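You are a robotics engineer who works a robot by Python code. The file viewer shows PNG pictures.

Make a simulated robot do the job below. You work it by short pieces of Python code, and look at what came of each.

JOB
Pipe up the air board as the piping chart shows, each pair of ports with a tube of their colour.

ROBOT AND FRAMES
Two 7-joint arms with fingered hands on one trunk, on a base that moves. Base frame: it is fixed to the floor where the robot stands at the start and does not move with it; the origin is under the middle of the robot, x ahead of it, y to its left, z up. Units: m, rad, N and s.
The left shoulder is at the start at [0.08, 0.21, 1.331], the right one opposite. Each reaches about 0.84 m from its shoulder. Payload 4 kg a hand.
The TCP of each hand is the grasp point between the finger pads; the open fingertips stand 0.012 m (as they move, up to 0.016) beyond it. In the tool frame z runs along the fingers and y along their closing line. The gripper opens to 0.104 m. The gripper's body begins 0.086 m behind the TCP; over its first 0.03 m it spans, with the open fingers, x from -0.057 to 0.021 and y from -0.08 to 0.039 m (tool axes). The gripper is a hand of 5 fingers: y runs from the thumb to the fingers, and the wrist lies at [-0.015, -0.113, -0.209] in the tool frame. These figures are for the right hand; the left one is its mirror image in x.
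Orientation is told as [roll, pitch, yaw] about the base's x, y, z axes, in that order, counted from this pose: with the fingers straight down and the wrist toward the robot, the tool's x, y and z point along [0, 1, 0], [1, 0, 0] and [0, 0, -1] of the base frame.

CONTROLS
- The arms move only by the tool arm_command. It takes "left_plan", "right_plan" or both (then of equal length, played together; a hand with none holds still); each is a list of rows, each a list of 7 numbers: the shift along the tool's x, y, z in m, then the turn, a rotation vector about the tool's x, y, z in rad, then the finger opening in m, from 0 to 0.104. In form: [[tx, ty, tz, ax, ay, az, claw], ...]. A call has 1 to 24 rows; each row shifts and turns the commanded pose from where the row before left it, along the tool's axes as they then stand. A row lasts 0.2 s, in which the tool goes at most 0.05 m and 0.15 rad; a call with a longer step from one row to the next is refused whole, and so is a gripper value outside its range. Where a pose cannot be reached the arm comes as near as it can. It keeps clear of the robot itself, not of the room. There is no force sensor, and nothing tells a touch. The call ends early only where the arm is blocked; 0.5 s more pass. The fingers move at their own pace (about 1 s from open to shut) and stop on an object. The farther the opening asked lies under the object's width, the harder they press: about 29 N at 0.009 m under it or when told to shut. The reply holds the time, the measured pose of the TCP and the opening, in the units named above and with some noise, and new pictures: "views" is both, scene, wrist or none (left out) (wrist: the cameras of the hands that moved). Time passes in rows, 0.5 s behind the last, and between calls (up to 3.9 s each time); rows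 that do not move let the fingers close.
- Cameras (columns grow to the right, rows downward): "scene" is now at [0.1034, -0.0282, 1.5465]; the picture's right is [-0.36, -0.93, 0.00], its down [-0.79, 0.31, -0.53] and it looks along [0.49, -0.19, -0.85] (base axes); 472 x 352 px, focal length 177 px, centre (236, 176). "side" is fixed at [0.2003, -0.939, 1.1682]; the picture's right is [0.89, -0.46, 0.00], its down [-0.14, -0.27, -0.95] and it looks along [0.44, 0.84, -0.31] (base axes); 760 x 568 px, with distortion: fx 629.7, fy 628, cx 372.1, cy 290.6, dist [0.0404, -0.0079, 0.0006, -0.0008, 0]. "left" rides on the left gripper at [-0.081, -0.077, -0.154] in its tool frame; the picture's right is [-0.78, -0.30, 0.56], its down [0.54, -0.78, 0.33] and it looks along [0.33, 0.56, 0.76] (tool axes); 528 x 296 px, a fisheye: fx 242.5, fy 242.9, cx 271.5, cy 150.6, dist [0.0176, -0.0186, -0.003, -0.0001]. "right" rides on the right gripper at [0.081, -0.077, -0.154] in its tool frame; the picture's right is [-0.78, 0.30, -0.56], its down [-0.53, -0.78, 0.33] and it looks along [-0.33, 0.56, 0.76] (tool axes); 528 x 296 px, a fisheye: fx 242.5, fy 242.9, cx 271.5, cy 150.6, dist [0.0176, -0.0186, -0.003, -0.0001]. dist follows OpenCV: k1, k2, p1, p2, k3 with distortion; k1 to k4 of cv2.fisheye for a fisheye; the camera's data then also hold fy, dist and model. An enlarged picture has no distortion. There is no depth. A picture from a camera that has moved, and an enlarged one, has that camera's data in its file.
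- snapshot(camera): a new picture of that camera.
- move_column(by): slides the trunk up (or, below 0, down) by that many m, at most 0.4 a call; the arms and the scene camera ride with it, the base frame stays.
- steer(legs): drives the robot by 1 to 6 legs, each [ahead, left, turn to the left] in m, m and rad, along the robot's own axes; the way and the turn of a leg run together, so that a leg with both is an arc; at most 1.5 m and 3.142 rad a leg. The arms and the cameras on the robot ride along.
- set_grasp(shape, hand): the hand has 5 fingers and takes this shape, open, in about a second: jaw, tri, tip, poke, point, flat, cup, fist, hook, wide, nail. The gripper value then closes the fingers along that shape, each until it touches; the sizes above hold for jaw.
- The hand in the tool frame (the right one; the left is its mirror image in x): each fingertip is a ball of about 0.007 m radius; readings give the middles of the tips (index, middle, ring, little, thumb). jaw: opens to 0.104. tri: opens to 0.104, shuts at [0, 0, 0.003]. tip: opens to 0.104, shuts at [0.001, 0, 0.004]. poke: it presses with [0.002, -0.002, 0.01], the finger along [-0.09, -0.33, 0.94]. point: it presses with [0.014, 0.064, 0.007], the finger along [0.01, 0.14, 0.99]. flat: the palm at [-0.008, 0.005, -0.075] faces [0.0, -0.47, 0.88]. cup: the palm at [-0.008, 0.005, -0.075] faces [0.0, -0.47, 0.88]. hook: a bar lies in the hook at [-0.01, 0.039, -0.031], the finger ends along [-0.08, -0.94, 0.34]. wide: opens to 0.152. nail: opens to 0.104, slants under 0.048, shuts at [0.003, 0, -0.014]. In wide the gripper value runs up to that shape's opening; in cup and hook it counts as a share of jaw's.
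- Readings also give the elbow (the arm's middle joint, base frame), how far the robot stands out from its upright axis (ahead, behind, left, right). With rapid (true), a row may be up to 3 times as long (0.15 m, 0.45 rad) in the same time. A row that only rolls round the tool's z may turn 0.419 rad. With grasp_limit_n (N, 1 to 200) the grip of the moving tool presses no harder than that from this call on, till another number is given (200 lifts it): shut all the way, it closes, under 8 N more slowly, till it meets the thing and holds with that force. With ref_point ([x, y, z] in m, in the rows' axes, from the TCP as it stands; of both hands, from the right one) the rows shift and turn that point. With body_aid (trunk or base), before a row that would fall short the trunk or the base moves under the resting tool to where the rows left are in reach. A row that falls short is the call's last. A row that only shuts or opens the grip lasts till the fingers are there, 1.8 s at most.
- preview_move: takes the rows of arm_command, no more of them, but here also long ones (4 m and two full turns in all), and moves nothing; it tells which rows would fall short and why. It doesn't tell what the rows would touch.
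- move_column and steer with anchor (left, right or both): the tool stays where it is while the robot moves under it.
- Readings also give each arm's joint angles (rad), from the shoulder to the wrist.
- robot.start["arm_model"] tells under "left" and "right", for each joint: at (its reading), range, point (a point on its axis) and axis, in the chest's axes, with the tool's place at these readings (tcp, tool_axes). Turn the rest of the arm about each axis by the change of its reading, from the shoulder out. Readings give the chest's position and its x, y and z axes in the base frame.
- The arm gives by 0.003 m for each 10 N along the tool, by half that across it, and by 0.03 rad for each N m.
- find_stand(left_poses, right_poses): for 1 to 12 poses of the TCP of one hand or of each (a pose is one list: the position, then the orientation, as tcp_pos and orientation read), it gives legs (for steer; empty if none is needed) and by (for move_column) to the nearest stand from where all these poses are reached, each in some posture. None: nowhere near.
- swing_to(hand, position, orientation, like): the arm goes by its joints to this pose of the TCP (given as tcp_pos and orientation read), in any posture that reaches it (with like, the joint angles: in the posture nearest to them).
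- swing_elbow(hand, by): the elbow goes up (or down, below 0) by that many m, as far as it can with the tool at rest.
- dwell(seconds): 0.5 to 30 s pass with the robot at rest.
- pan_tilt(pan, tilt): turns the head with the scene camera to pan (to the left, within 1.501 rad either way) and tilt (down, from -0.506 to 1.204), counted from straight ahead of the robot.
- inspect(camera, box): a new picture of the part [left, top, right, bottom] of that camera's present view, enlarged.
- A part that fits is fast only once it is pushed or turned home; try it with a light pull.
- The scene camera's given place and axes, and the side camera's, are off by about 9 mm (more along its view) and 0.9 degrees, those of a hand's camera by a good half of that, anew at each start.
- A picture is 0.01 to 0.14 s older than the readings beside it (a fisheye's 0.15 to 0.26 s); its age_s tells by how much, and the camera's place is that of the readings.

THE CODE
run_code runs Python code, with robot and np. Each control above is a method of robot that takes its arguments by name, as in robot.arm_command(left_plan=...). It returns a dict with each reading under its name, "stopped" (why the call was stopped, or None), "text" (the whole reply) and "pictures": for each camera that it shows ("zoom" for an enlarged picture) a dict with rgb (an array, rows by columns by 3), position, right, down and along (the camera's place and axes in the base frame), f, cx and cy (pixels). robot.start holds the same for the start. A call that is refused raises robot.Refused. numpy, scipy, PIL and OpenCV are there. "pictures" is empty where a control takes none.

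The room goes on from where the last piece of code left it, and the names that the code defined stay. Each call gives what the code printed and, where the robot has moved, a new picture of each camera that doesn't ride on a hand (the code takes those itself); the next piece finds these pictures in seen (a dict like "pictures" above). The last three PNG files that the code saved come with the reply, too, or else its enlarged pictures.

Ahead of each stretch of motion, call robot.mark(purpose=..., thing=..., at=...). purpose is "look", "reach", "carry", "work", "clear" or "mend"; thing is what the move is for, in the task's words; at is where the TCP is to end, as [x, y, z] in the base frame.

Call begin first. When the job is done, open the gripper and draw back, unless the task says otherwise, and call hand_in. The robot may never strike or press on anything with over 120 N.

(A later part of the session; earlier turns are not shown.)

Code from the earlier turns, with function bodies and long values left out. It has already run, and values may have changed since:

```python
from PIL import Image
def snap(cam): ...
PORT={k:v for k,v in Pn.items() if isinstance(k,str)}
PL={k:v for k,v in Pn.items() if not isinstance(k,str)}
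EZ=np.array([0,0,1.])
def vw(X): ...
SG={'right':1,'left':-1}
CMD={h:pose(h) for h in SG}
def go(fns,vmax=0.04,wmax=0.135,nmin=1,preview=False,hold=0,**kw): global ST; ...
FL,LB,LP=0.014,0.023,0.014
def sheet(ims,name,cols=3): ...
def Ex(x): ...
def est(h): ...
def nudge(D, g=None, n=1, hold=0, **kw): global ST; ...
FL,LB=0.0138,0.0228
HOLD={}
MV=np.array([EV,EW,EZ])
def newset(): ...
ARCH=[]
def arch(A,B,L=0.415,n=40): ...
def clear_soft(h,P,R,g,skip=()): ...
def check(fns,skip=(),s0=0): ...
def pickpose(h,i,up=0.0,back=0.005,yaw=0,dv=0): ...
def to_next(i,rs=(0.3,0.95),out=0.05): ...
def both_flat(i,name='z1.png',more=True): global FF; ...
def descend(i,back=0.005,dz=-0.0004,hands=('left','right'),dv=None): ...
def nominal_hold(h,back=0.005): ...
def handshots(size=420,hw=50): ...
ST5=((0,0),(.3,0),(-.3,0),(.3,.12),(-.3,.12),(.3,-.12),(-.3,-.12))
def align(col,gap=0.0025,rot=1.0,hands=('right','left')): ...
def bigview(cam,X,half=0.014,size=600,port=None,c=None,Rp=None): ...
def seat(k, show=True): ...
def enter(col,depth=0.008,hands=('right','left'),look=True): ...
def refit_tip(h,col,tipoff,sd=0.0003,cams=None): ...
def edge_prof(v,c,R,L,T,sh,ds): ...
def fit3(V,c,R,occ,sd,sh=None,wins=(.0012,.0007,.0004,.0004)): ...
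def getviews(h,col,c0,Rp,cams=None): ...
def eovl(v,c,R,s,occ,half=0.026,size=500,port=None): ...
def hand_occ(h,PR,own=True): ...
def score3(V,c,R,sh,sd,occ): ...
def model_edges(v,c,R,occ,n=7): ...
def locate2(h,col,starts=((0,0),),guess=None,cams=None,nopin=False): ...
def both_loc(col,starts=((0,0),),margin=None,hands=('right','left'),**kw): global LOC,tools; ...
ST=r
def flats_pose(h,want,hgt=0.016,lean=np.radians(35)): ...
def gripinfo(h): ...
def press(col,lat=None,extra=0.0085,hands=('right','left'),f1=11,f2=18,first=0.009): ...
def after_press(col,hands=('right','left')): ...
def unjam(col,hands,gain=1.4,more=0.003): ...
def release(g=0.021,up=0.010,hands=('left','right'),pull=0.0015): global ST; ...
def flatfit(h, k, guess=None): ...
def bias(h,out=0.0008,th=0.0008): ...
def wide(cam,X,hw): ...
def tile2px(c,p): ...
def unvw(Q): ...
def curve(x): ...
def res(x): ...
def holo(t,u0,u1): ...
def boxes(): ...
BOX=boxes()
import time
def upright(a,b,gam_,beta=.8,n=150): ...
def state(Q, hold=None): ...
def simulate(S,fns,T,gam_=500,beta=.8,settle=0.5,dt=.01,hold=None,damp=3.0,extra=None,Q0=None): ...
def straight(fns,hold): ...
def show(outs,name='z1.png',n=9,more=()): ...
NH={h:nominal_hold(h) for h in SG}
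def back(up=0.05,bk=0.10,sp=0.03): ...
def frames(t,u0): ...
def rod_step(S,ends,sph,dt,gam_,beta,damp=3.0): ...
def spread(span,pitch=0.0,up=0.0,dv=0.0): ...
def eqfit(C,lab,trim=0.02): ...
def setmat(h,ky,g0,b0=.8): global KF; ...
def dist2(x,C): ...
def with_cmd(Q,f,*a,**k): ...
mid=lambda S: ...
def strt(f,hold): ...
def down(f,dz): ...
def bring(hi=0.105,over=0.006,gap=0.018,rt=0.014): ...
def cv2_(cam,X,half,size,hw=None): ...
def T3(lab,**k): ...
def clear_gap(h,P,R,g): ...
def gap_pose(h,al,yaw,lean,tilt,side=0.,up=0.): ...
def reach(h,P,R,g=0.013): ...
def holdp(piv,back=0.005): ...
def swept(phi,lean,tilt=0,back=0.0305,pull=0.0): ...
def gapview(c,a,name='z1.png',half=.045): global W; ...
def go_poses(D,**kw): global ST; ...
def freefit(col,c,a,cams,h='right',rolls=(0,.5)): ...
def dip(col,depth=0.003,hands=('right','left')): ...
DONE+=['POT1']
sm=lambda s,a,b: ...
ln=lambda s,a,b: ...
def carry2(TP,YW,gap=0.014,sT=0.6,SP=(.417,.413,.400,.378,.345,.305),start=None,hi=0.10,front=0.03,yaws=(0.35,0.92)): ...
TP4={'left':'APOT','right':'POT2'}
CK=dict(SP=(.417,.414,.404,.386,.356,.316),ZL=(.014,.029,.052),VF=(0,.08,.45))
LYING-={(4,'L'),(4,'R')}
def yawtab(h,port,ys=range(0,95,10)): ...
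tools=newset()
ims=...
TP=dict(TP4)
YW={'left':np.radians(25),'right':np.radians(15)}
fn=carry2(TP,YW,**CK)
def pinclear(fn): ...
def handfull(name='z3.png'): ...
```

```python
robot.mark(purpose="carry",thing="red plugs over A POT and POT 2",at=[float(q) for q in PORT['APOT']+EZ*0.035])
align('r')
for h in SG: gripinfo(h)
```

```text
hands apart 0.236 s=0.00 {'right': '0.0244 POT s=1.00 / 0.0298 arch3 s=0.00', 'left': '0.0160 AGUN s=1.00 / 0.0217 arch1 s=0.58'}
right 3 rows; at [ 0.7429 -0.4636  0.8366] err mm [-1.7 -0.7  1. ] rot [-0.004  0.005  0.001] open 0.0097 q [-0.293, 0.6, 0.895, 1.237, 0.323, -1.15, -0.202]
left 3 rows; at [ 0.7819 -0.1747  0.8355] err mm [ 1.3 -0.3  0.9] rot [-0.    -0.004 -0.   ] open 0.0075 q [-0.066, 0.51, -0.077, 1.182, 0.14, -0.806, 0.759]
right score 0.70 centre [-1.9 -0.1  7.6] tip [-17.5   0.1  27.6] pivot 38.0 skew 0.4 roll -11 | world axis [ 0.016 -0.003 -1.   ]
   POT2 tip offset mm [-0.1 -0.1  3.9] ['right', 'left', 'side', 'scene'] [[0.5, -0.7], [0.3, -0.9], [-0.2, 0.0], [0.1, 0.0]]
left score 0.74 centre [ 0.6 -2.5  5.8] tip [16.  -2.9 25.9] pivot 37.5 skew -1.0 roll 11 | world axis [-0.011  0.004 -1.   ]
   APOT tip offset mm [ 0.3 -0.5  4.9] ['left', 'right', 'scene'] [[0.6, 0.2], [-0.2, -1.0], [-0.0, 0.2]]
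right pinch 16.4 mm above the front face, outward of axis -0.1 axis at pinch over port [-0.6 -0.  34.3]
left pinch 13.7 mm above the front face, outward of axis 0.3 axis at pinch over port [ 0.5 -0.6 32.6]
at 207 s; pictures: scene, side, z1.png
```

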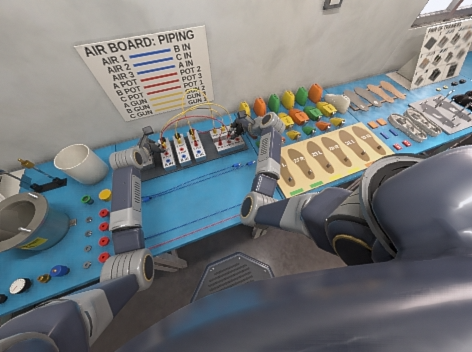

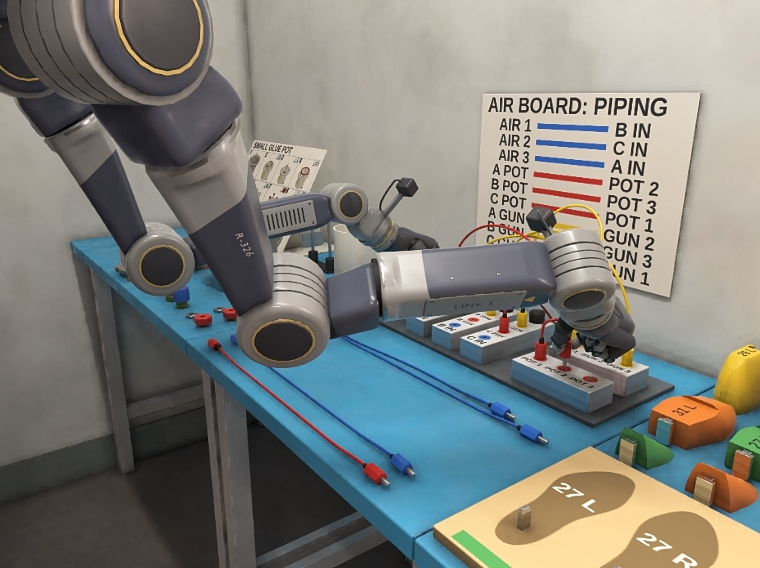

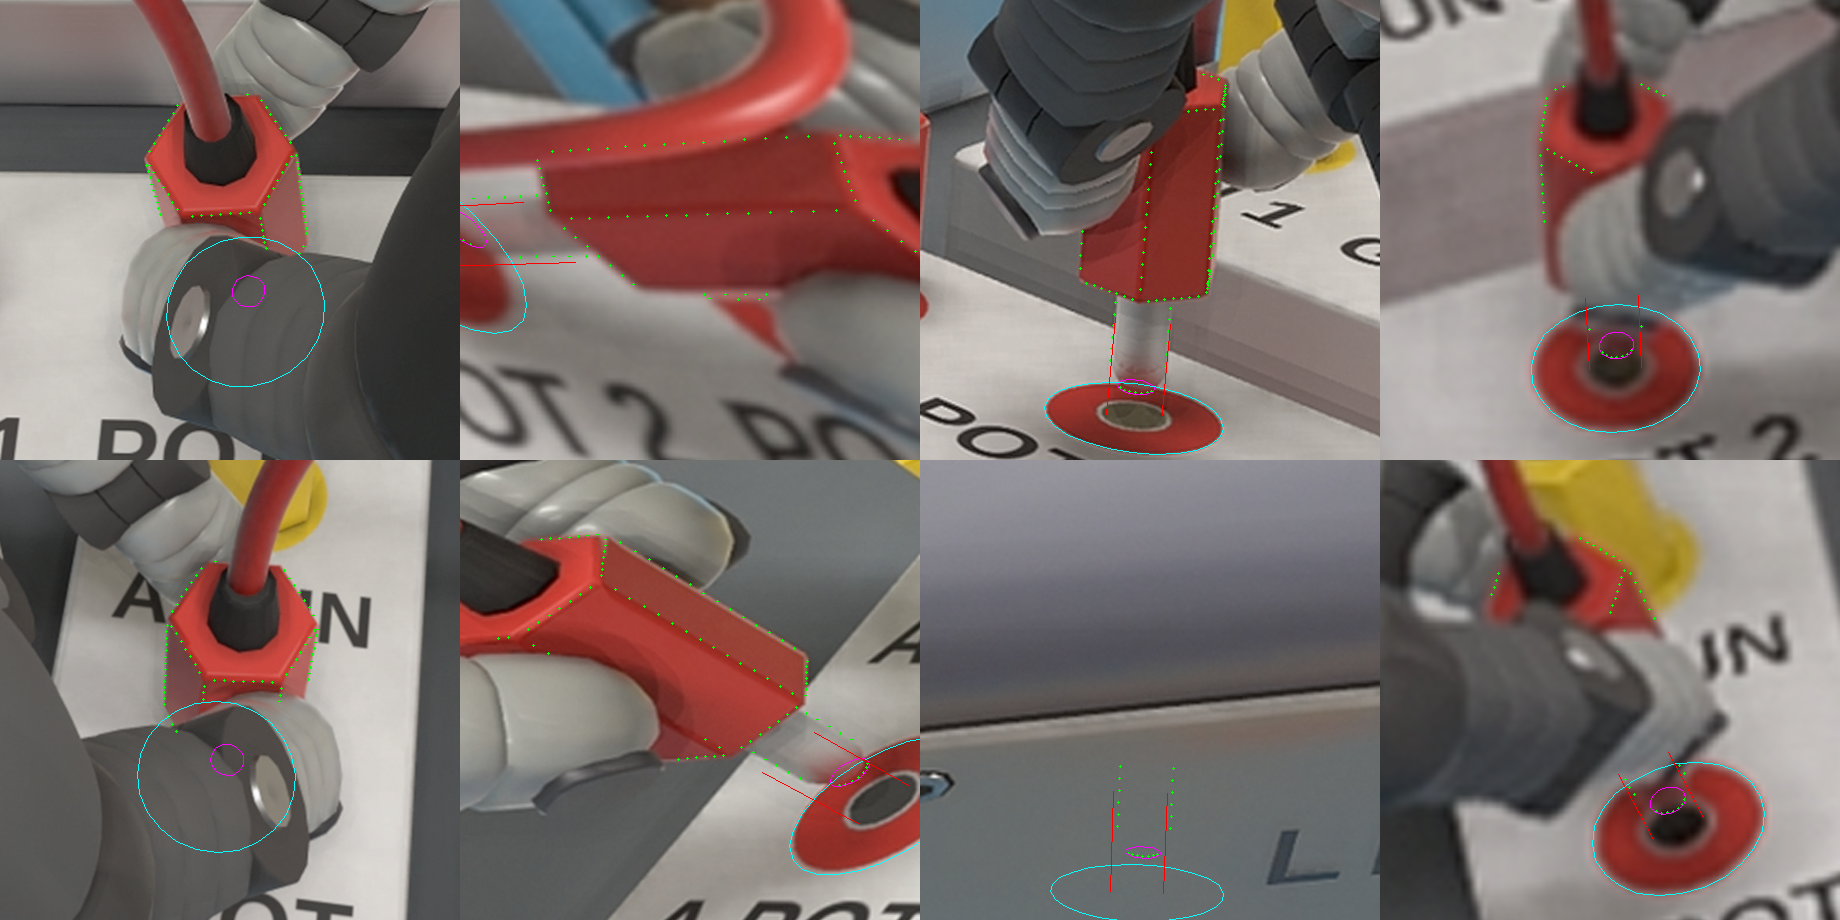

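```python
robot.mark(purpose="work",thing="push the red plugs into A POT and POT 2",at=[float(q) for q in PORT['APOT']+EZ*0.02])
enter('r',depth=0.0065)
for h in SG: gripinfo(h)
```

```text
right at [ 0.7418 -0.4661  0.8271] err mm [-1.3 -2.6  0.9] rot [ 0.001 -0.003 -0.003] open 0.0102 
left at [ 0.7826 -0.1758  0.8265] err mm [-0.  -0.7  2.4] rot [ 0.001 -0.002  0.   ] open 0.0074 
[[-0.0004, 0.0112, 0.0045], [-0.0008, -0.0129, 0.0033]] [[0.0007, 0.0121, 0.004], [0.0013, -0.0127, 0.0026]]
right score 0.69 centre [-1.2  0.6  6.6] tip [-15.2   0.7  27.8] pivot 33.4 skew 0.3 roll -14 | world axis [ 0.038  0.076 -0.996]
   POT2 tip offset mm [ 0.3  0.3 -4.5] ['right', 'left', 'side', 'scene'] [[0.8, -0.4], [-0.3, -0.2], [-0.2, 0.0], [0.1, -0.1]]
left score 0.75 centre [-0.2 -1.1  6. ] tip [16.3 -3.2 25.2] pivot 40.8 skew -4.8 roll 19 | world axis [-0.092  0.028 -0.995]
   APOT tip offset mm [-0.5 -0.2 -4. ] ['left', 'right', 'scene'] [[-0.0, -0.1], [0.7, -0.3], [-0.1, 0.1]]
right pinch 15.4 mm above the front face, outward of axis 0.0 axis at pinch over port [-0.8 -1.9 24.8]
left pinch 13.3 mm above the front face, outward of axis 1.1 axis at pinch over port [ 2.  -1.  23.1]
at 209 s; pictures: scene, side, z1.png
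```

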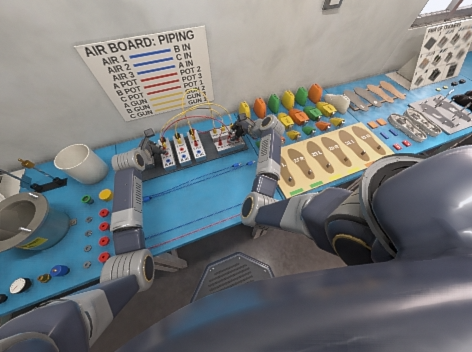

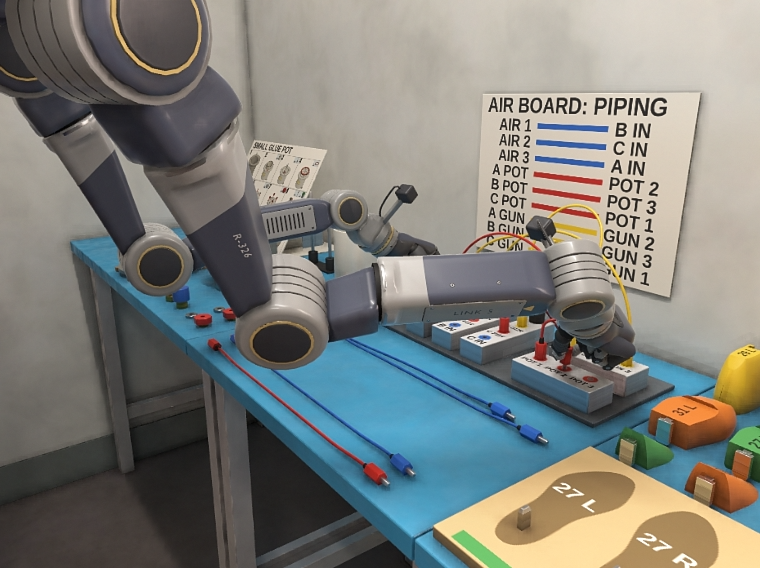

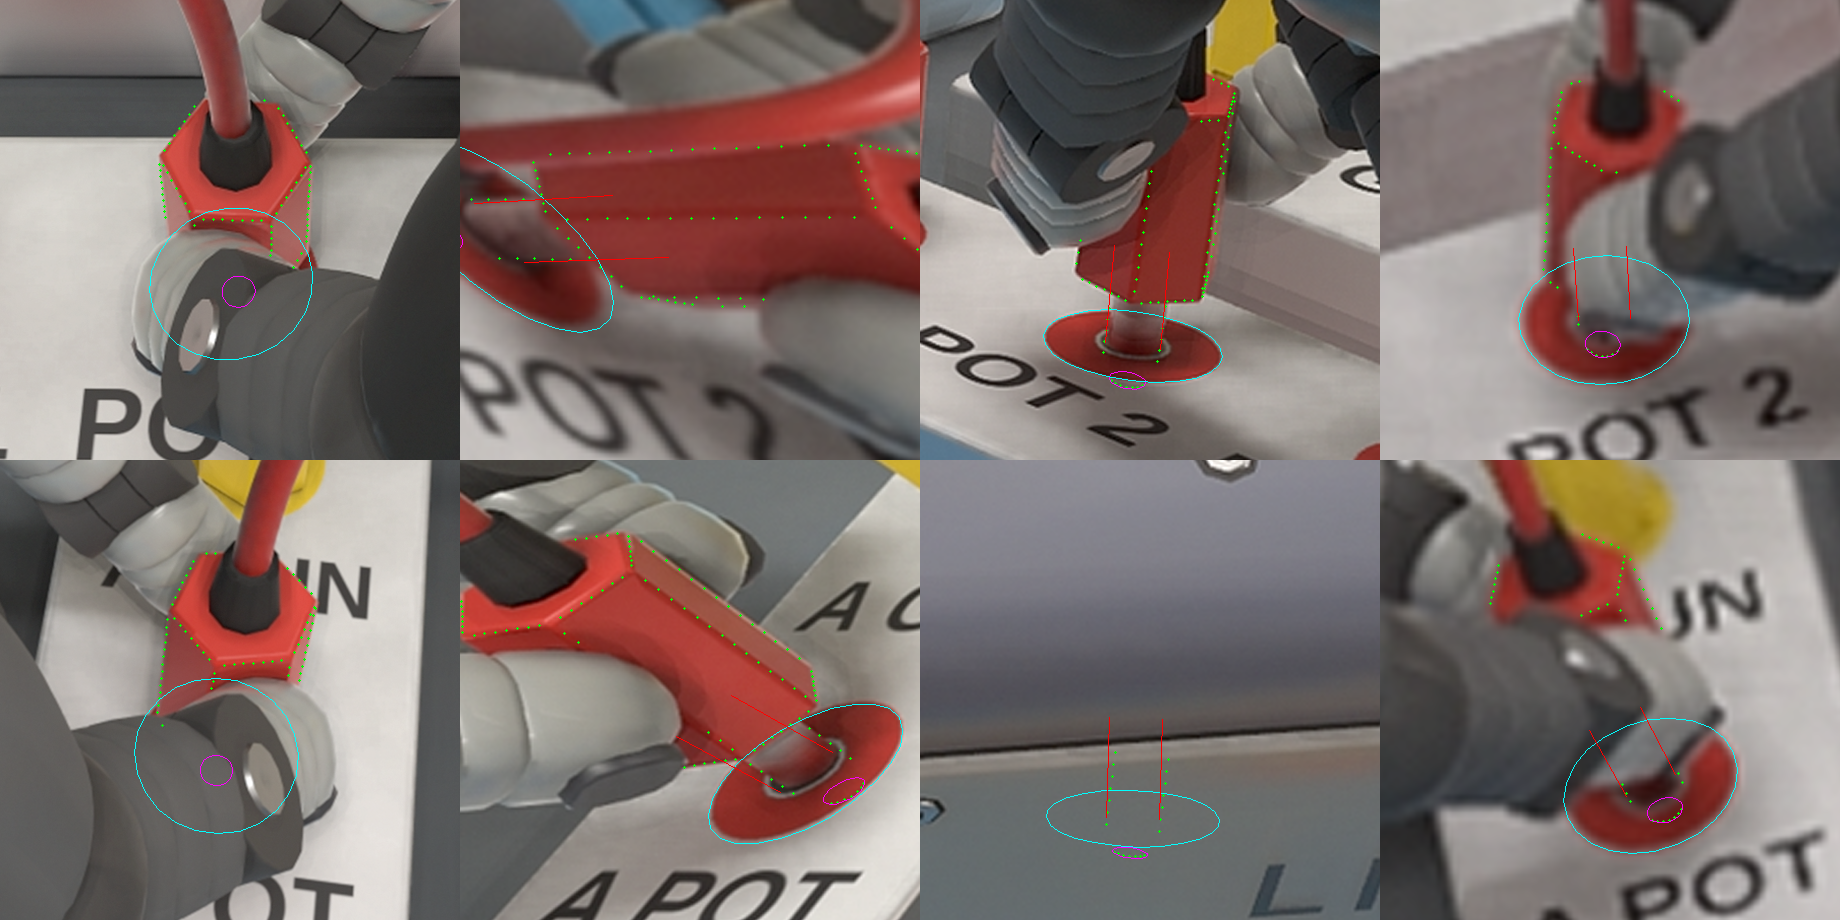

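```python
lat={'left':bias('left',0.0016,0.0007),'right':bias('right',0.0006,0.0007)}; print({h:np.round(vw(lat[h])*1000,1) for h in SG})
press('r',lat=lat)
```

```text
left pinch 13.3 mm above the front face, outward of axis 1.1 axis at pinch over port [ 2.  -1.  23.1]
right pinch 15.4 mm above the front face, outward of axis 0.0 axis at pinch over port [-0.8 -1.9 24.8]
{'right': array([-0.1,  1.5,  0. ]), 'left': array([-3.4,  2.1,  0. ])}
right at [ 0.7416 -0.4635  0.8216] err mm [-1.5 -1.4  4.4] rot [ 0.005 -0.006 -0.005] open 0.0107 
left at [ 0.7791 -0.1729  0.8223] err mm [-0.1  0.1  7.2] rot [-0.001 -0.014  0.003] open 0.0069 
right at [ 0.7435 -0.4639  0.8152] err mm [ 0.4 -1.9  6. ] rot [ 0.005 -0.008 -0.008] open 0.0087 
left at [ 0.7799 -0.1737  0.8159] err mm [ 0.7 -0.8  9.3] rot [-0.003 -0.017  0.003] open 0.0067 
[[-0.0013, 0.0113, 0.004], [-0.0015, -0.0125, 0.0035]] [[0.0018, 0.0111, 0.0041], [0.0019, -0.011, 0.0024]]
right tips over port [array([11.4, -2.4, 13.2]), array([-10.2,   2.5,  14.2])]
left tips over port [array([10.5,  6.3, 13.8]), array([-11.2,  -3.6,  13.8])]
right score 0.66 centre [ 0.1 -0.9  3.7] tip [-16.7  -2.8  22.7] pivot 41.6 skew -4.3 roll -20 | world axis [-0.072 -0.037 -0.997]
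   POT2 tip offset mm [ -2.4  -1.7 -13.1] ['right', 'side', 'scene'] [[-0.9, 0.1], [0.1, -0.0], [0.1, 0.1]]
left score 0.83 centre [-1.1 -0.6  5.6] tip [13.8 -1.7 26.1] pivot 36.0 skew -2.5 roll 25 | world axis [-0.008 -0.036 -0.999]
   APOT tip offset mm [ -0.1  -0.4 -13.2] ['left', 'right', 'scene'] [[-0.1, -0.3], [0.4, -0.1], [-0.0, 0.1]]
at 211 s; pictures: scene, side, z1.png
```

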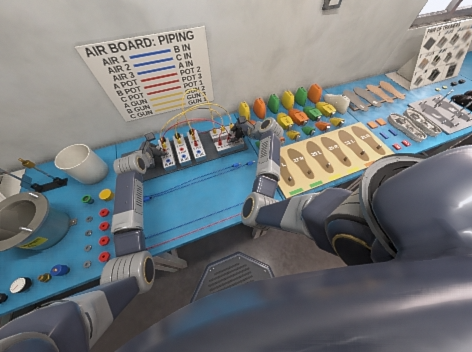

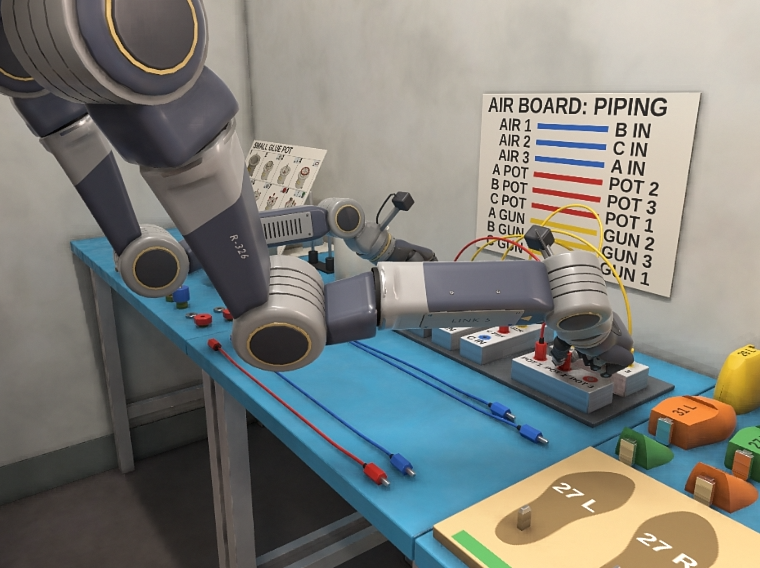

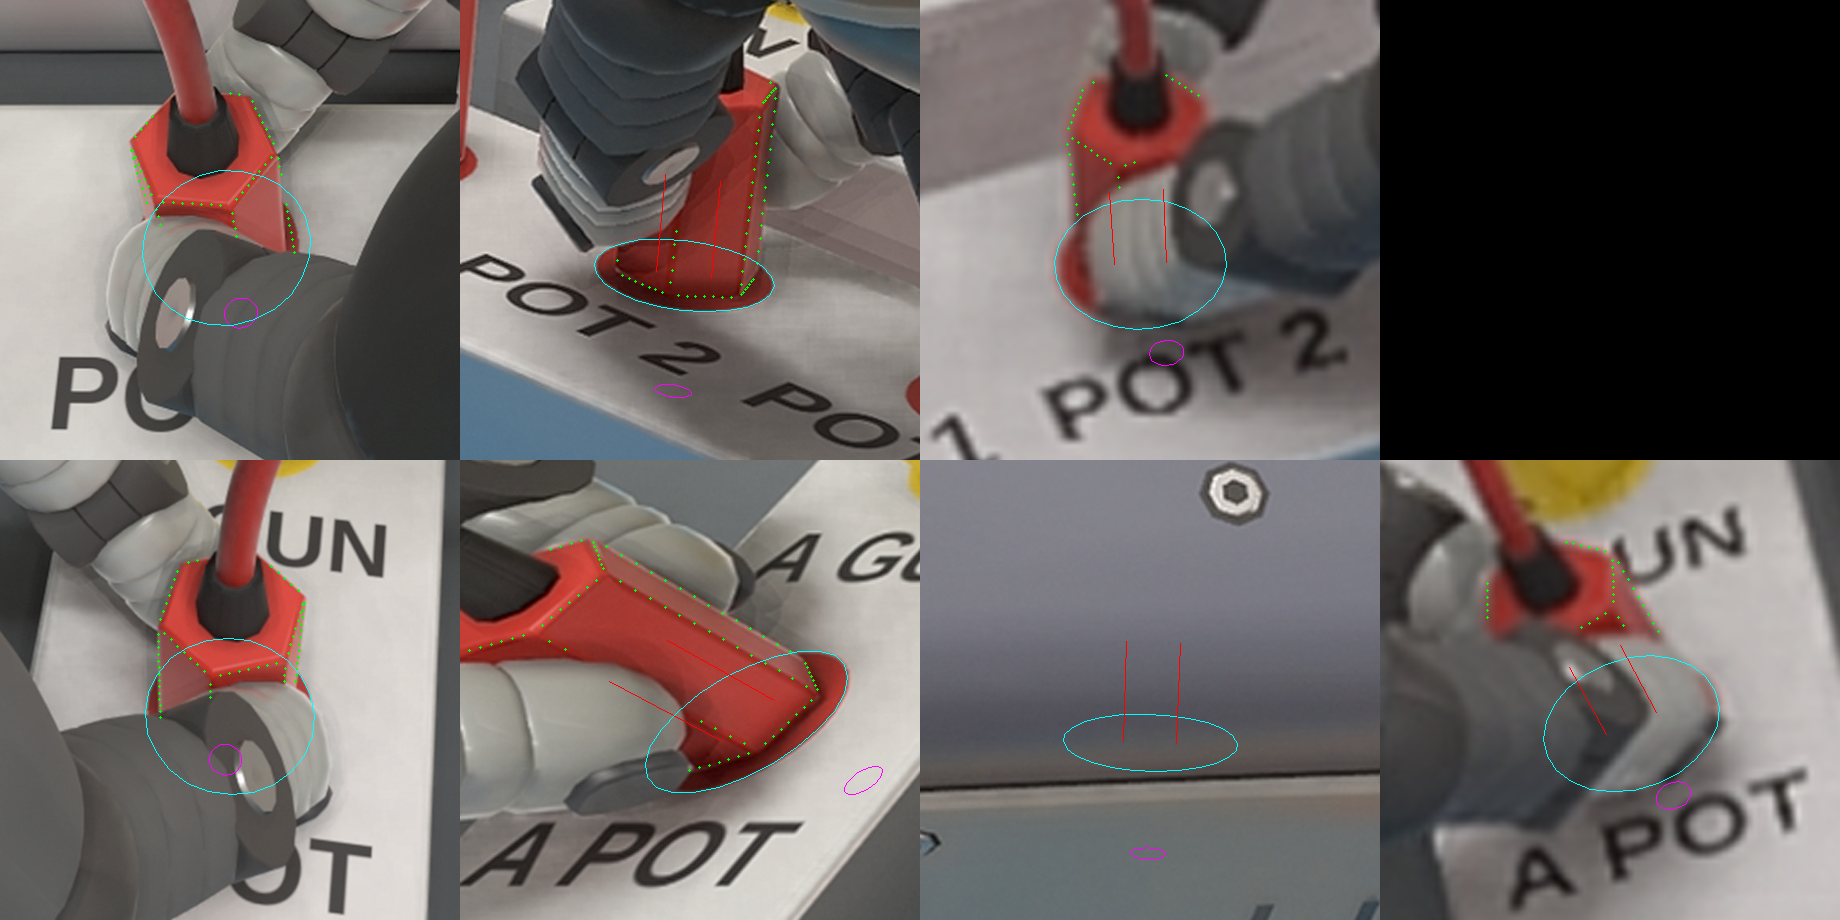

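```python
robot.mark(purpose="clear",thing="red tube in A POT and POT 2",at=[float(q) for q in PORT['APOT']+EZ*0.03])
release(); tools=newset(); sheet([seat('POT2')],'z1.png',3)
DONE+=['APOT','POT2']; ARCH.append(arch(PORT['APOT'],PORT['POT2']))
fn=to_next(8); check(fn,skip=[(8,'L'),(8,'R')]); go(fn,preview=True)
for h in SG: Q=pickpose(h,8); print(h,clear_soft(h,*Q,.023,skip=[(8,'L'),(8,'R')]))
```

```text
left 0.0201 [array([12.9, 13.9, 24.5]), array([-19.3,  -0.4,  25.1])] 
right 0.0227 [array([15.5, -9.8, 23.5]), array([-20.1,  -0.3,  24.3])] 
POT2 gap mm 0.9  fit 0.38
hands apart 0.006 s=0.95 {'right': '0.0014 POT2 s=0.00 / 0.0088 arch4 s=0.00', 'left': "0.0027 APOT s=0.00 / 0.0135 (7, 'L') s=1.00"}
17 rows: every row is in reach
left fingertips at the last pose, as now bent (base frame): [[0.433, 0.041, 0.788], [0.416, 0.001, 0.825], [0.414, 0.003, 0.843], [0.412, 0.004, 0.856], [0.397, 0.035, 0.788]]
right fingertips at the last pose, as now bent (base frame): [[0.495, -0.401, 0.788], [0.467, -0.367, 0.826], [0.466, -0.37, 0.844], [0.465, -0.372, 0.857], [0.458, -0.406, 0.789]]
right (np.float64(0.0011563820249259147), "(7, 'R')")
left (np.float64(-0.0006681433471466183), "(7, 'L')")
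at 213 s; pictures: scene, side, z1.png
```

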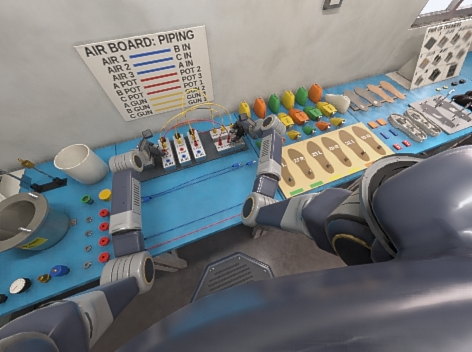

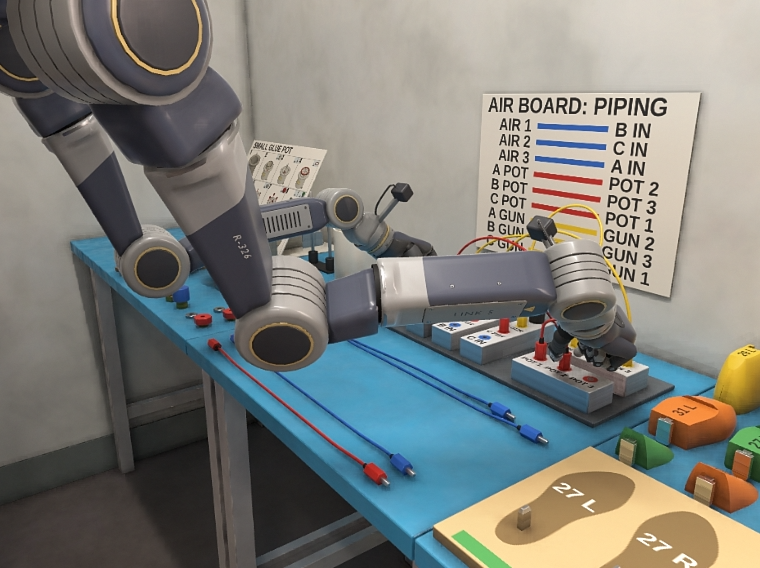

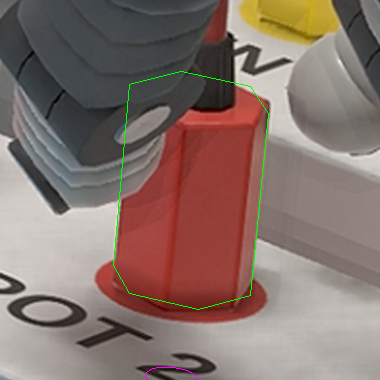

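```python
robot.mark(purpose="reach",thing="red tube for B POT and POT 3",at=[float(q) for q in fn['left'](1.)[0]])
go(fn,hold=1); both_flat(8); print(ST['left_fingertips'][0::4],ST['right_fingertips'][0::4])
tools=newset(); sheet([seat(k) for k in('APOT','POT2')],'z2.png',3)
print(robot.preview_move(**{h+'_plan':[[*map(float,CMD[h][1].T@(-EZ*0.023)),0,0,0,0.023]] for h in SG})['text'][:300])
```

```text
right 18 rows; at [ 0.4154 -0.465   0.7904] err mm [ 0.5 -2.2 -0.8] rot [ 0.005  0.001 -0.002] open 0.0244 q [-1.093, -0.281, 0.066, 1.772, -1.042, -1.784, 0.611]
left 18 rows; at [ 0.418  -0.0214  0.7888] err mm [ 0.9  0.3 -2.3] rot [ 0.002 -0.003 -0.   ] open 0.0217 q [-0.265, -0.422, -0.394, 1.817, -1.272, -1.424, 0.489]
(8, 'R') n 66 q 0.45 moved mm [ 0.9 -0.  -0.8] yaw 0.004 | index [17.8  2.3 20.9] thumb [-19.1   3.7  21. ]
(8, 'L') n 66 q 0.71 moved mm [ 1.4 -0.  -1.5] yaw -0.013 | index [17.3 -4.8 20.4] thumb [-18.7  -5.7  20. ]
[[0.0004, 0.0172, 0.0038], [-0.0004, -0.0188, 0.0032]] [[-0.0003, 0.0185, 0.0044], [0.0003, -0.0184, 0.0034]]
APOT gap mm 0.9  fit 0.39
POT2 gap mm 0.5  fit 0.12
every row is in reach
left fingertips at the last pose, as now bent (base frame): [[0.433, 0.041, 0.765], [0.416, 0.002, 0.801], [0.413, 0.004, 0.819], [0.412, 0.005, 0.833], [0.396, 0.035, 0.765]]
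right fingertips at the last pose, as now bent (base frame): [[0.495, -0.401, 0.765], [0.468, -0.368,
at 217 s; pictures: scene, side, z1.png, z2.png
```

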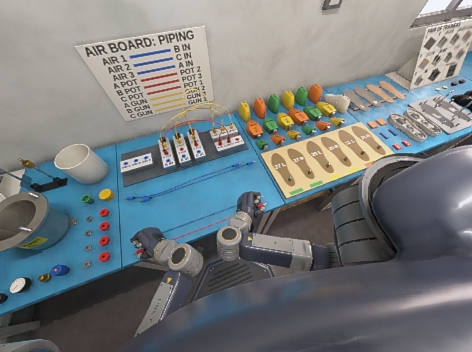

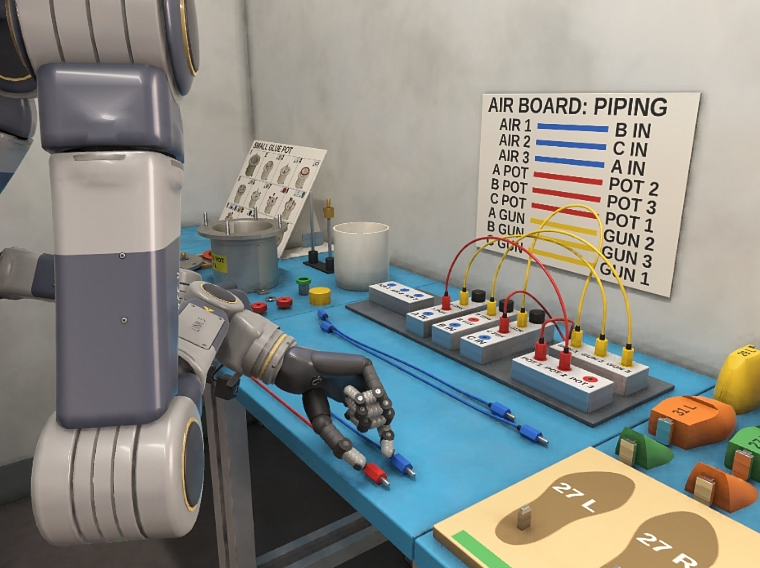

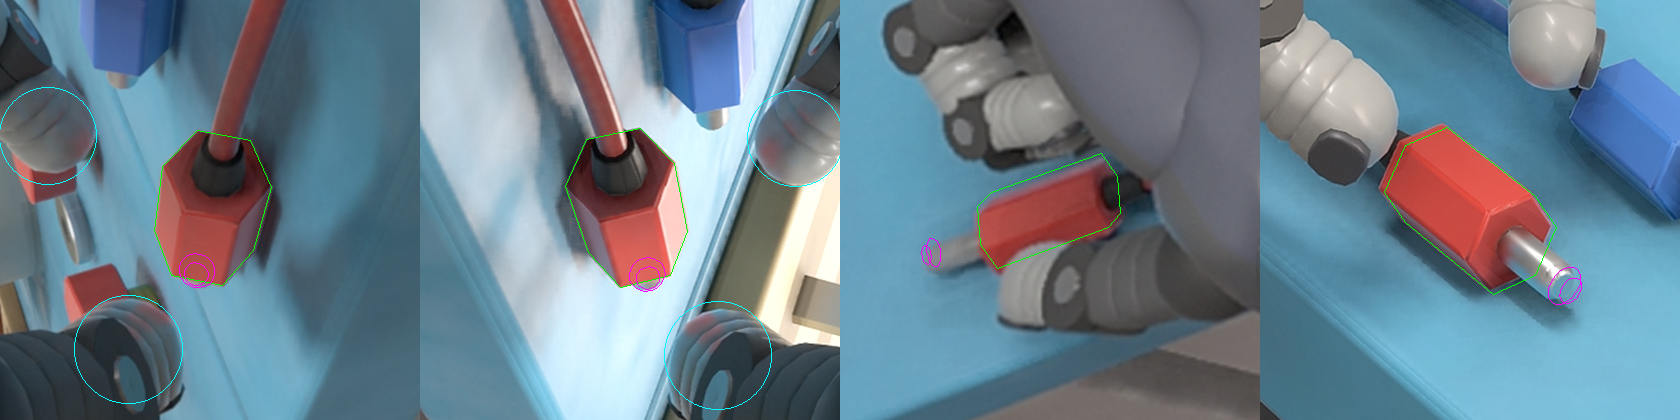

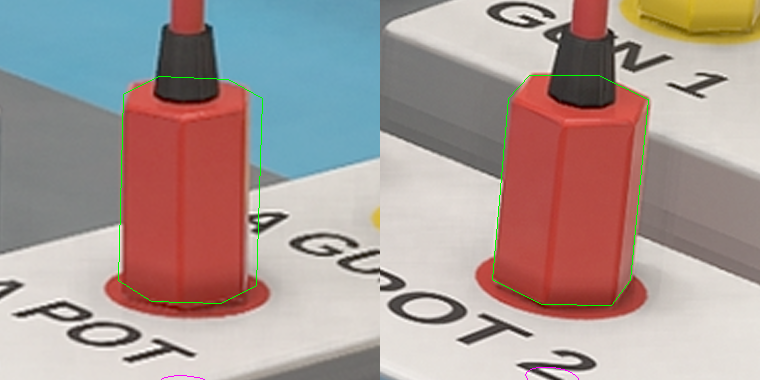

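```python
FF['left']=(FF['left'][0]+EZ*0.0006,*FF['left'][1:])
robot.mark(purpose="reach",thing="plugs of the last red tube",at=[float(q) for q in PL[8,'L']])
descend(8,back=0.005,dz=-0.0003,dv={'left':-0.001,'right':-0.0005})
both_flat(8)
```

```text
left at [ 0.4142 -0.0243  0.772 ] err mm [-3.3 -2.5  4.1] rot [ 0.001  0.    -0.001] open 0.0217 
right at [ 0.416  -0.4622  0.7691] err mm [0.7 0.7 1. ] rot [ 0.001  0.    -0.001] open 0.0216 
(8, 'R') n 37 q 0.43 moved mm [ 1.4 -0.  -0.3] yaw -0.002 | index [18.3  5.2 -0.6] thumb [-19.3   6.5   0.8]
(8, 'L') n 43 q 0.72 moved mm [ 0.5 -0.  -0.2] yaw 0.001 | index [14.8 -7.2  2.1] thumb [-21.2  -8.1   1.7]
at 219 s; pictures: scene, side, z1.png
```

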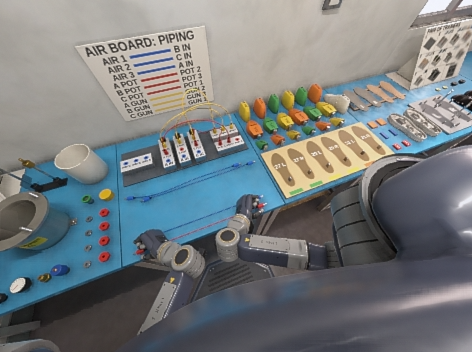

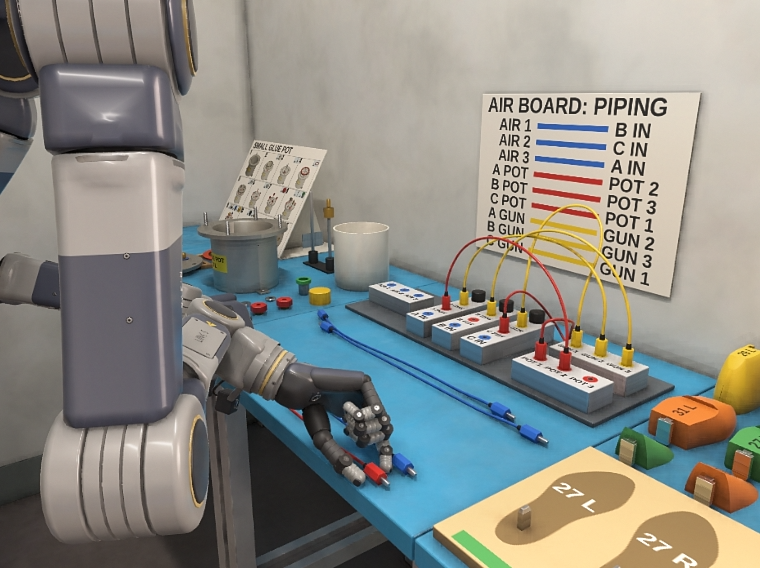

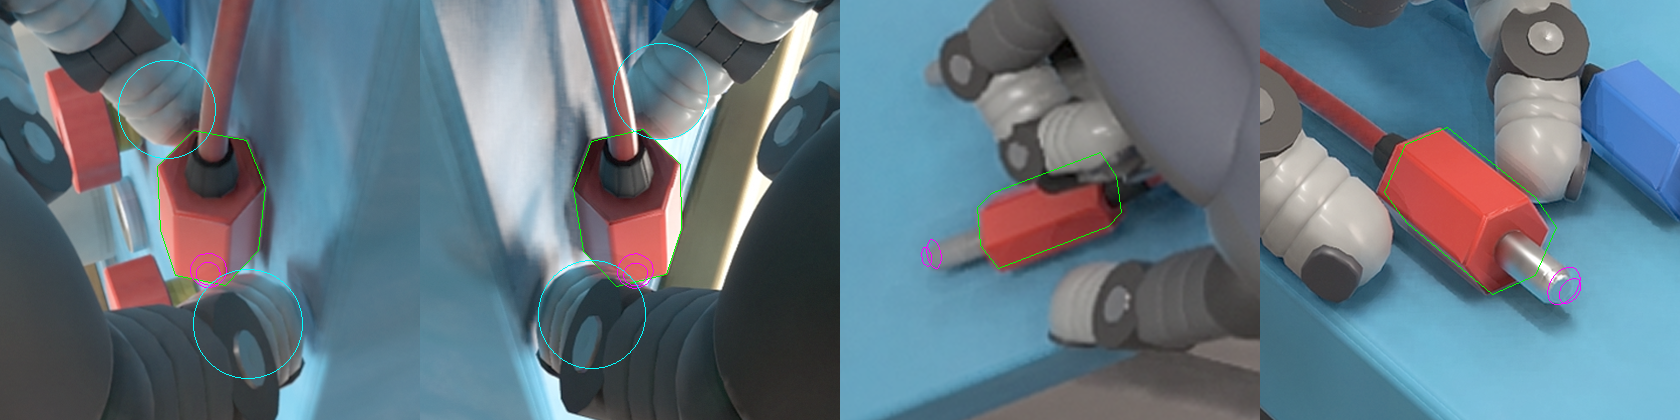

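```python
nudge({'left':unvw([.0027,.002,-.0016])},hold=1)
FF['left']=flatfit('left',(8,'L')); sheet([FF['left'][2]],'z1.png',2); print(vw(FF['left'][3][0]),vw(est('right')[0][0]))
```

```text
left asked [ 2.7  2.  -1.6] moved [ 3.4  2.4 -3.7] rot [0.002 0.    0.003] open 0.0245 
(8, 'L') n 40 q 0.72 moved mm [ 0.1 -0.  -1.3] yaw 0.001 | index [17.4 -5.   0.3] thumb [-17.9  -5.6   1.9]
[ 0.4175 -0.022   0.7681] [ 0.4164 -0.4617  0.769 ]
at 221 s; pictures: scene, side, z1.png
```

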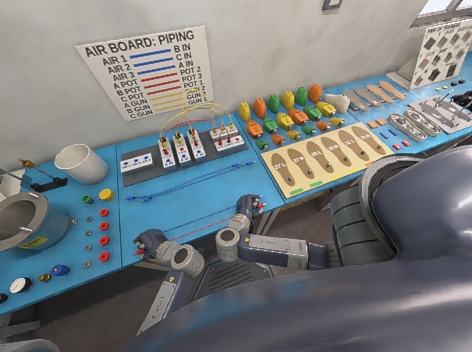

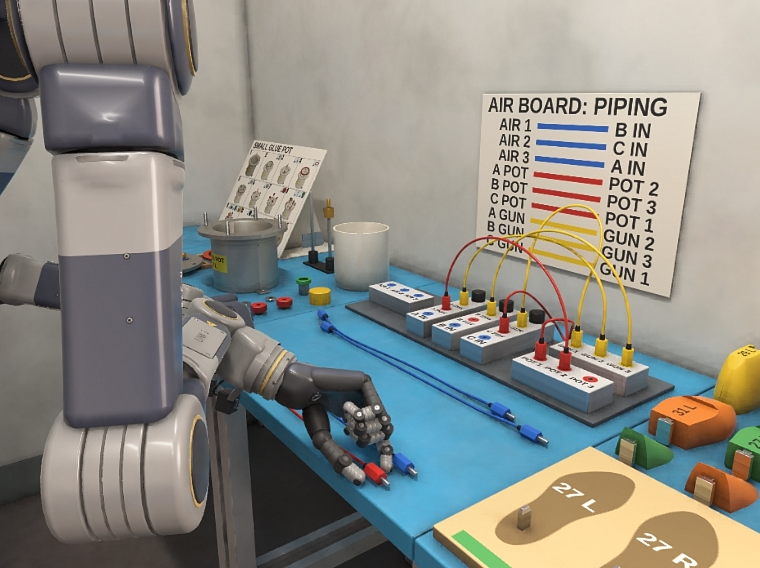

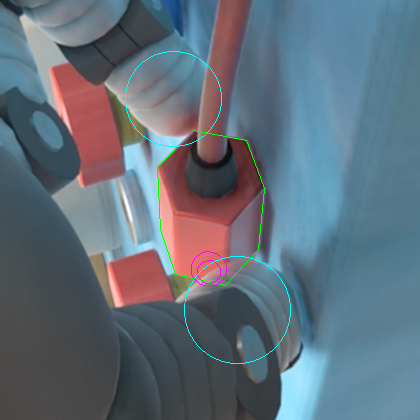

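```python
def pinch(up={'left':0.001,'right':0.0006}):
    D={h:[(CMD[h][0],CMD[h][1],0.0),(CMD[h][0]+EZ*up[h],CMD[h][1],0.0),(CMD[h][0]+EZ*up[h],CMD[h][1],0.0)] for h in SG}
    go_poses(D,grasp_limit_n=6); print(ST['left_fingertips'][0::4],ST['right_fingertips'][0::4])
def pinchview(i):
    global tools
    tools=newset(); sheet([bigview('left',PL[i,'L'],.022,450),bigview('scene',PL[i,'L'],.03,450),bigview('right',PL[i,'R'],.022,450),bigview('side',PL[i,'R'],.025,450)],'z1.png',4)
    for h in SG: CMD[h]=tools[h]; HOLD[h]=nominal_hold(h)
pinch({'left':0.0014,'right':0.0006}); pinchview(8); LYING-={(8,'L'),(8,'R')}
yawtab('left','BPOT',range(40,95,10)); yawtab('right','POT3',range(0,50,10))
```

```text
right at [ 0.4155 -0.4623  0.7694] err [0.2 0.5 0.7] 0.0154 
left at [ 0.418  -0.0206  0.7704] err [-2.2 -0.8  2.7] 0.0104 
[[-0.0006, 0.0123, 0.0035], [-0.0005, -0.0153, 0.0031]] [[0.0001, 0.0144, 0.0037], [0.0001, -0.013, 0.0022]]
   left BPOT 40 0.0033 APOT -0.0075 arch4
   left BPOT 50 0.0091 B -0.0025 arch4
   left BPOT 60 0.0091 B 0.0042 arch4
   left BPOT 70 0.0091 B 0.0114 arch4
   left BPOT 80 0.0091 B 0.0183 arch4
   left BPOT 90 0.0091 B 0.0224 arch4
   right POT3 0 0.0090 POT 0.0370 arch4
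   right POT3 10 0.0090 POT 0.0347 arch4
   right POT3 20 0.0090 POT 0.0318 arch4
   right POT3 30 0.0090 POT 0.0290 arch4
   right POT3 40 0.0090 POT 0.0261 arch4
at 222 s; pictures: scene, side, z1.png
```

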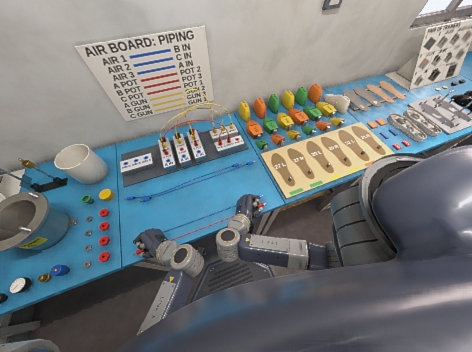

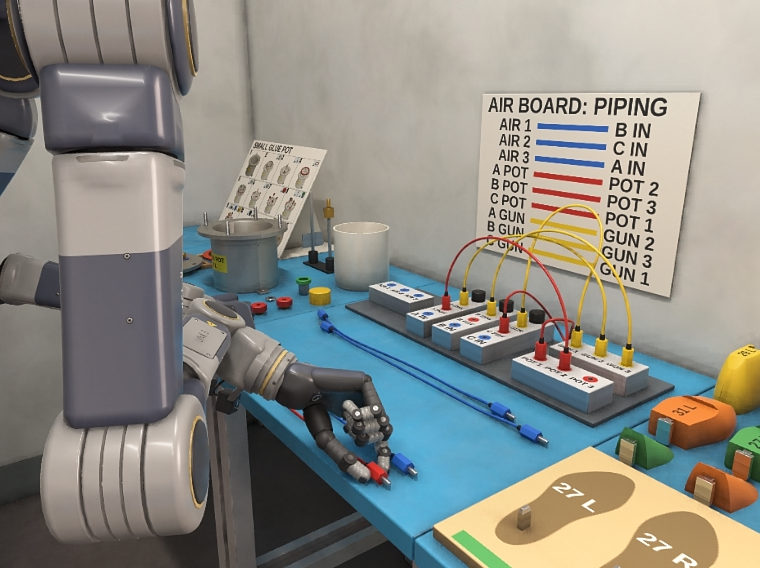

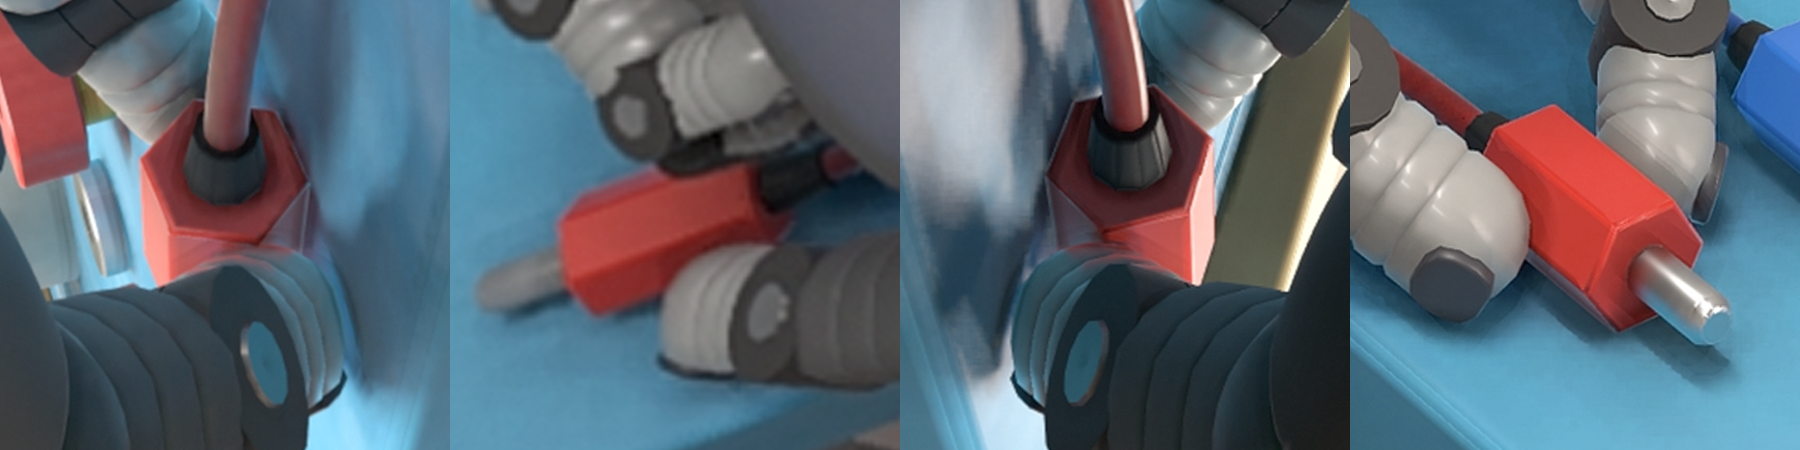

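```python
TP={'left':'BPOT','right':'POT3'}; YW={'left':np.radians(74),'right':np.radians(15)}
fn=carry2(TP,YW,yaws=(0.28,0.85),**CK); check(fn,s0=.05); pinclear(fn); go(fn,preview=True)
t0=time.time()
for key in[(.5,12,700),(.3,22,1200),(.4,15,900)]:
    g_,be=setmat(*key); S1,o=simulate(strt(fn,NH),fn,None,g_,be,hold=NH,dt=.02,damp=4); print(key,mid(S1),set().union(*[q[4] for q in o]))
```

```text
hands apart 0.033 s=0.05 {'right': "0.0132 table s=0.05 / 0.0074 (7, 'R') s=0.05", 'left': '0.0135 table s=0.05 / 0.0024 arch4 s=0.93'}
pin clearance (np.float64(2.8), 'left', np.float64(0.28)) (np.float64(10.9), 'right', np.float64(1.0))
21 rows: every row is in reach
left fingertips at the last pose, as now bent (base frame): [[0.81, -0.122, 0.844], [0.769, -0.133, 0.883], [0.751, -0.133, 0.881], [0.738, -0.132, 0.879], [0.805, -0.149, 0.844]]
right fingertips at the last pose, as now bent (base frame): [[0.822, -0.393, 0.844], [0.8, -0.428, 0.884], [0.794, -0.446, 0.88], [0.792, -0.459, 0.88], [0.795, -0.391, 0.845]]
(0.5, 12, 700) [  2.   0. 135.] set()
(0.3, 22, 1200) [-44.   4. 124.] set()
(0.4, 15, 900) [ 11.  -1. 134.] set()
at 222 s; pictures: scene, side
```

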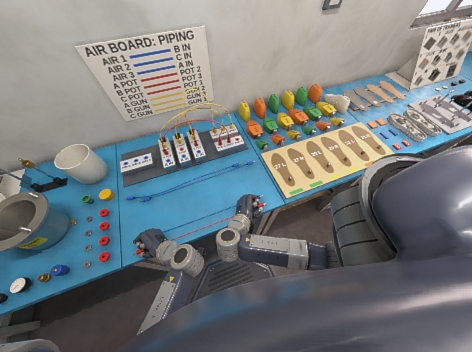

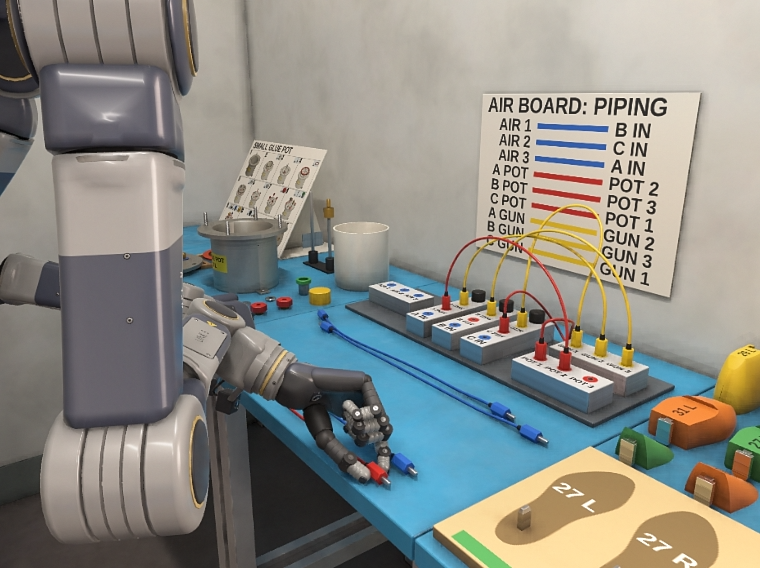

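```python
YW['left']=np.radians(78); CK2=dict(CK,ZL=(.016,.033,.060),VF=(0,.045,.42))
fn=carry2(TP,YW,yaws=(0.28,0.85),**CK2); check(fn,s0=.05); pinclear(fn)
robot.mark(purpose="carry",thing="red tube to B POT and POT 3",at=[float(q) for q in fn['left'](1.)[0]])
go(fn,hold=1); print(ST['left_fingertips'][0::4],ST['right_fingertips'][0::4]); both_loc('r',ST5)
for h in SG: gripinfo(h)
handfull()
```

```text
hands apart 0.033 s=0.05 {'right': "0.0142 table s=0.05 / 0.0078 (7, 'R') s=0.05", 'left': '0.0145 table s=0.05 / 0.0046 arch4 s=0.93'}
pin clearance (np.float64(5.4), 'right', np.float64(0.03)) (np.float64(10.9), 'right', np.float64(1.0))
right 22 rows; at [ 0.7439 -0.5003  0.8478] err mm [0.2 3.9 0.3] rot [0.    0.002 0.001] open 0.0115 q [-0.103, 0.595, 0.679, 1.23, 0.344, -1.201, -0.157]
left 22 rows; at [ 0.7816 -0.2492  0.8483] err mm [ 2.3 -2.8  0.7] rot [-0.001 -0.001  0.002] open 0.0092 q [-0.464, 0.869, -0.314, 0.691, -0.616, -1.398, 2.334]
[[-0.0006, 0.0123, 0.0035], [-0.0002, -0.0145, 0.0024]] [[0.0015, 0.0142, 0.0038], [0.0003, -0.0126, 0.0031]]
right score 0.81 centre [-2.2 -0.3  8.1] tip [-18.1  -1.4  27.8] pivot 38.9 skew -2.5 roll -7 | world axis [-0.061 -0.055 -0.997]
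   POT3 tip offset mm [-1.   3.4 14.7] ['right', 'side', 'scene'] [[-0.3, -0.3], [0.0, 0.0], [0.0, 0.1]]
left score 0.88 centre [ 2.2 -1.3  8.9] tip [17.  -1.7 29.5] pivot 35.7 skew -0.9 roll 10 | world axis [-0.013 -0.015 -1.   ]
   BPOT tip offset mm [ 3.3 -4.5 14. ] ['left'] [[-0.0, 0.0]]
right pinch 17.0 mm above the front face, outward of axis 0.5 axis at pinch over port [ 0.9  5.1 45.5]
left pinch 17.8 mm above the front face, outward of axis 1.4 axis at pinch over port [ 3.7 -4.  45.8]
at 228 s; pictures: scene, side, z1.png, z3.png
```

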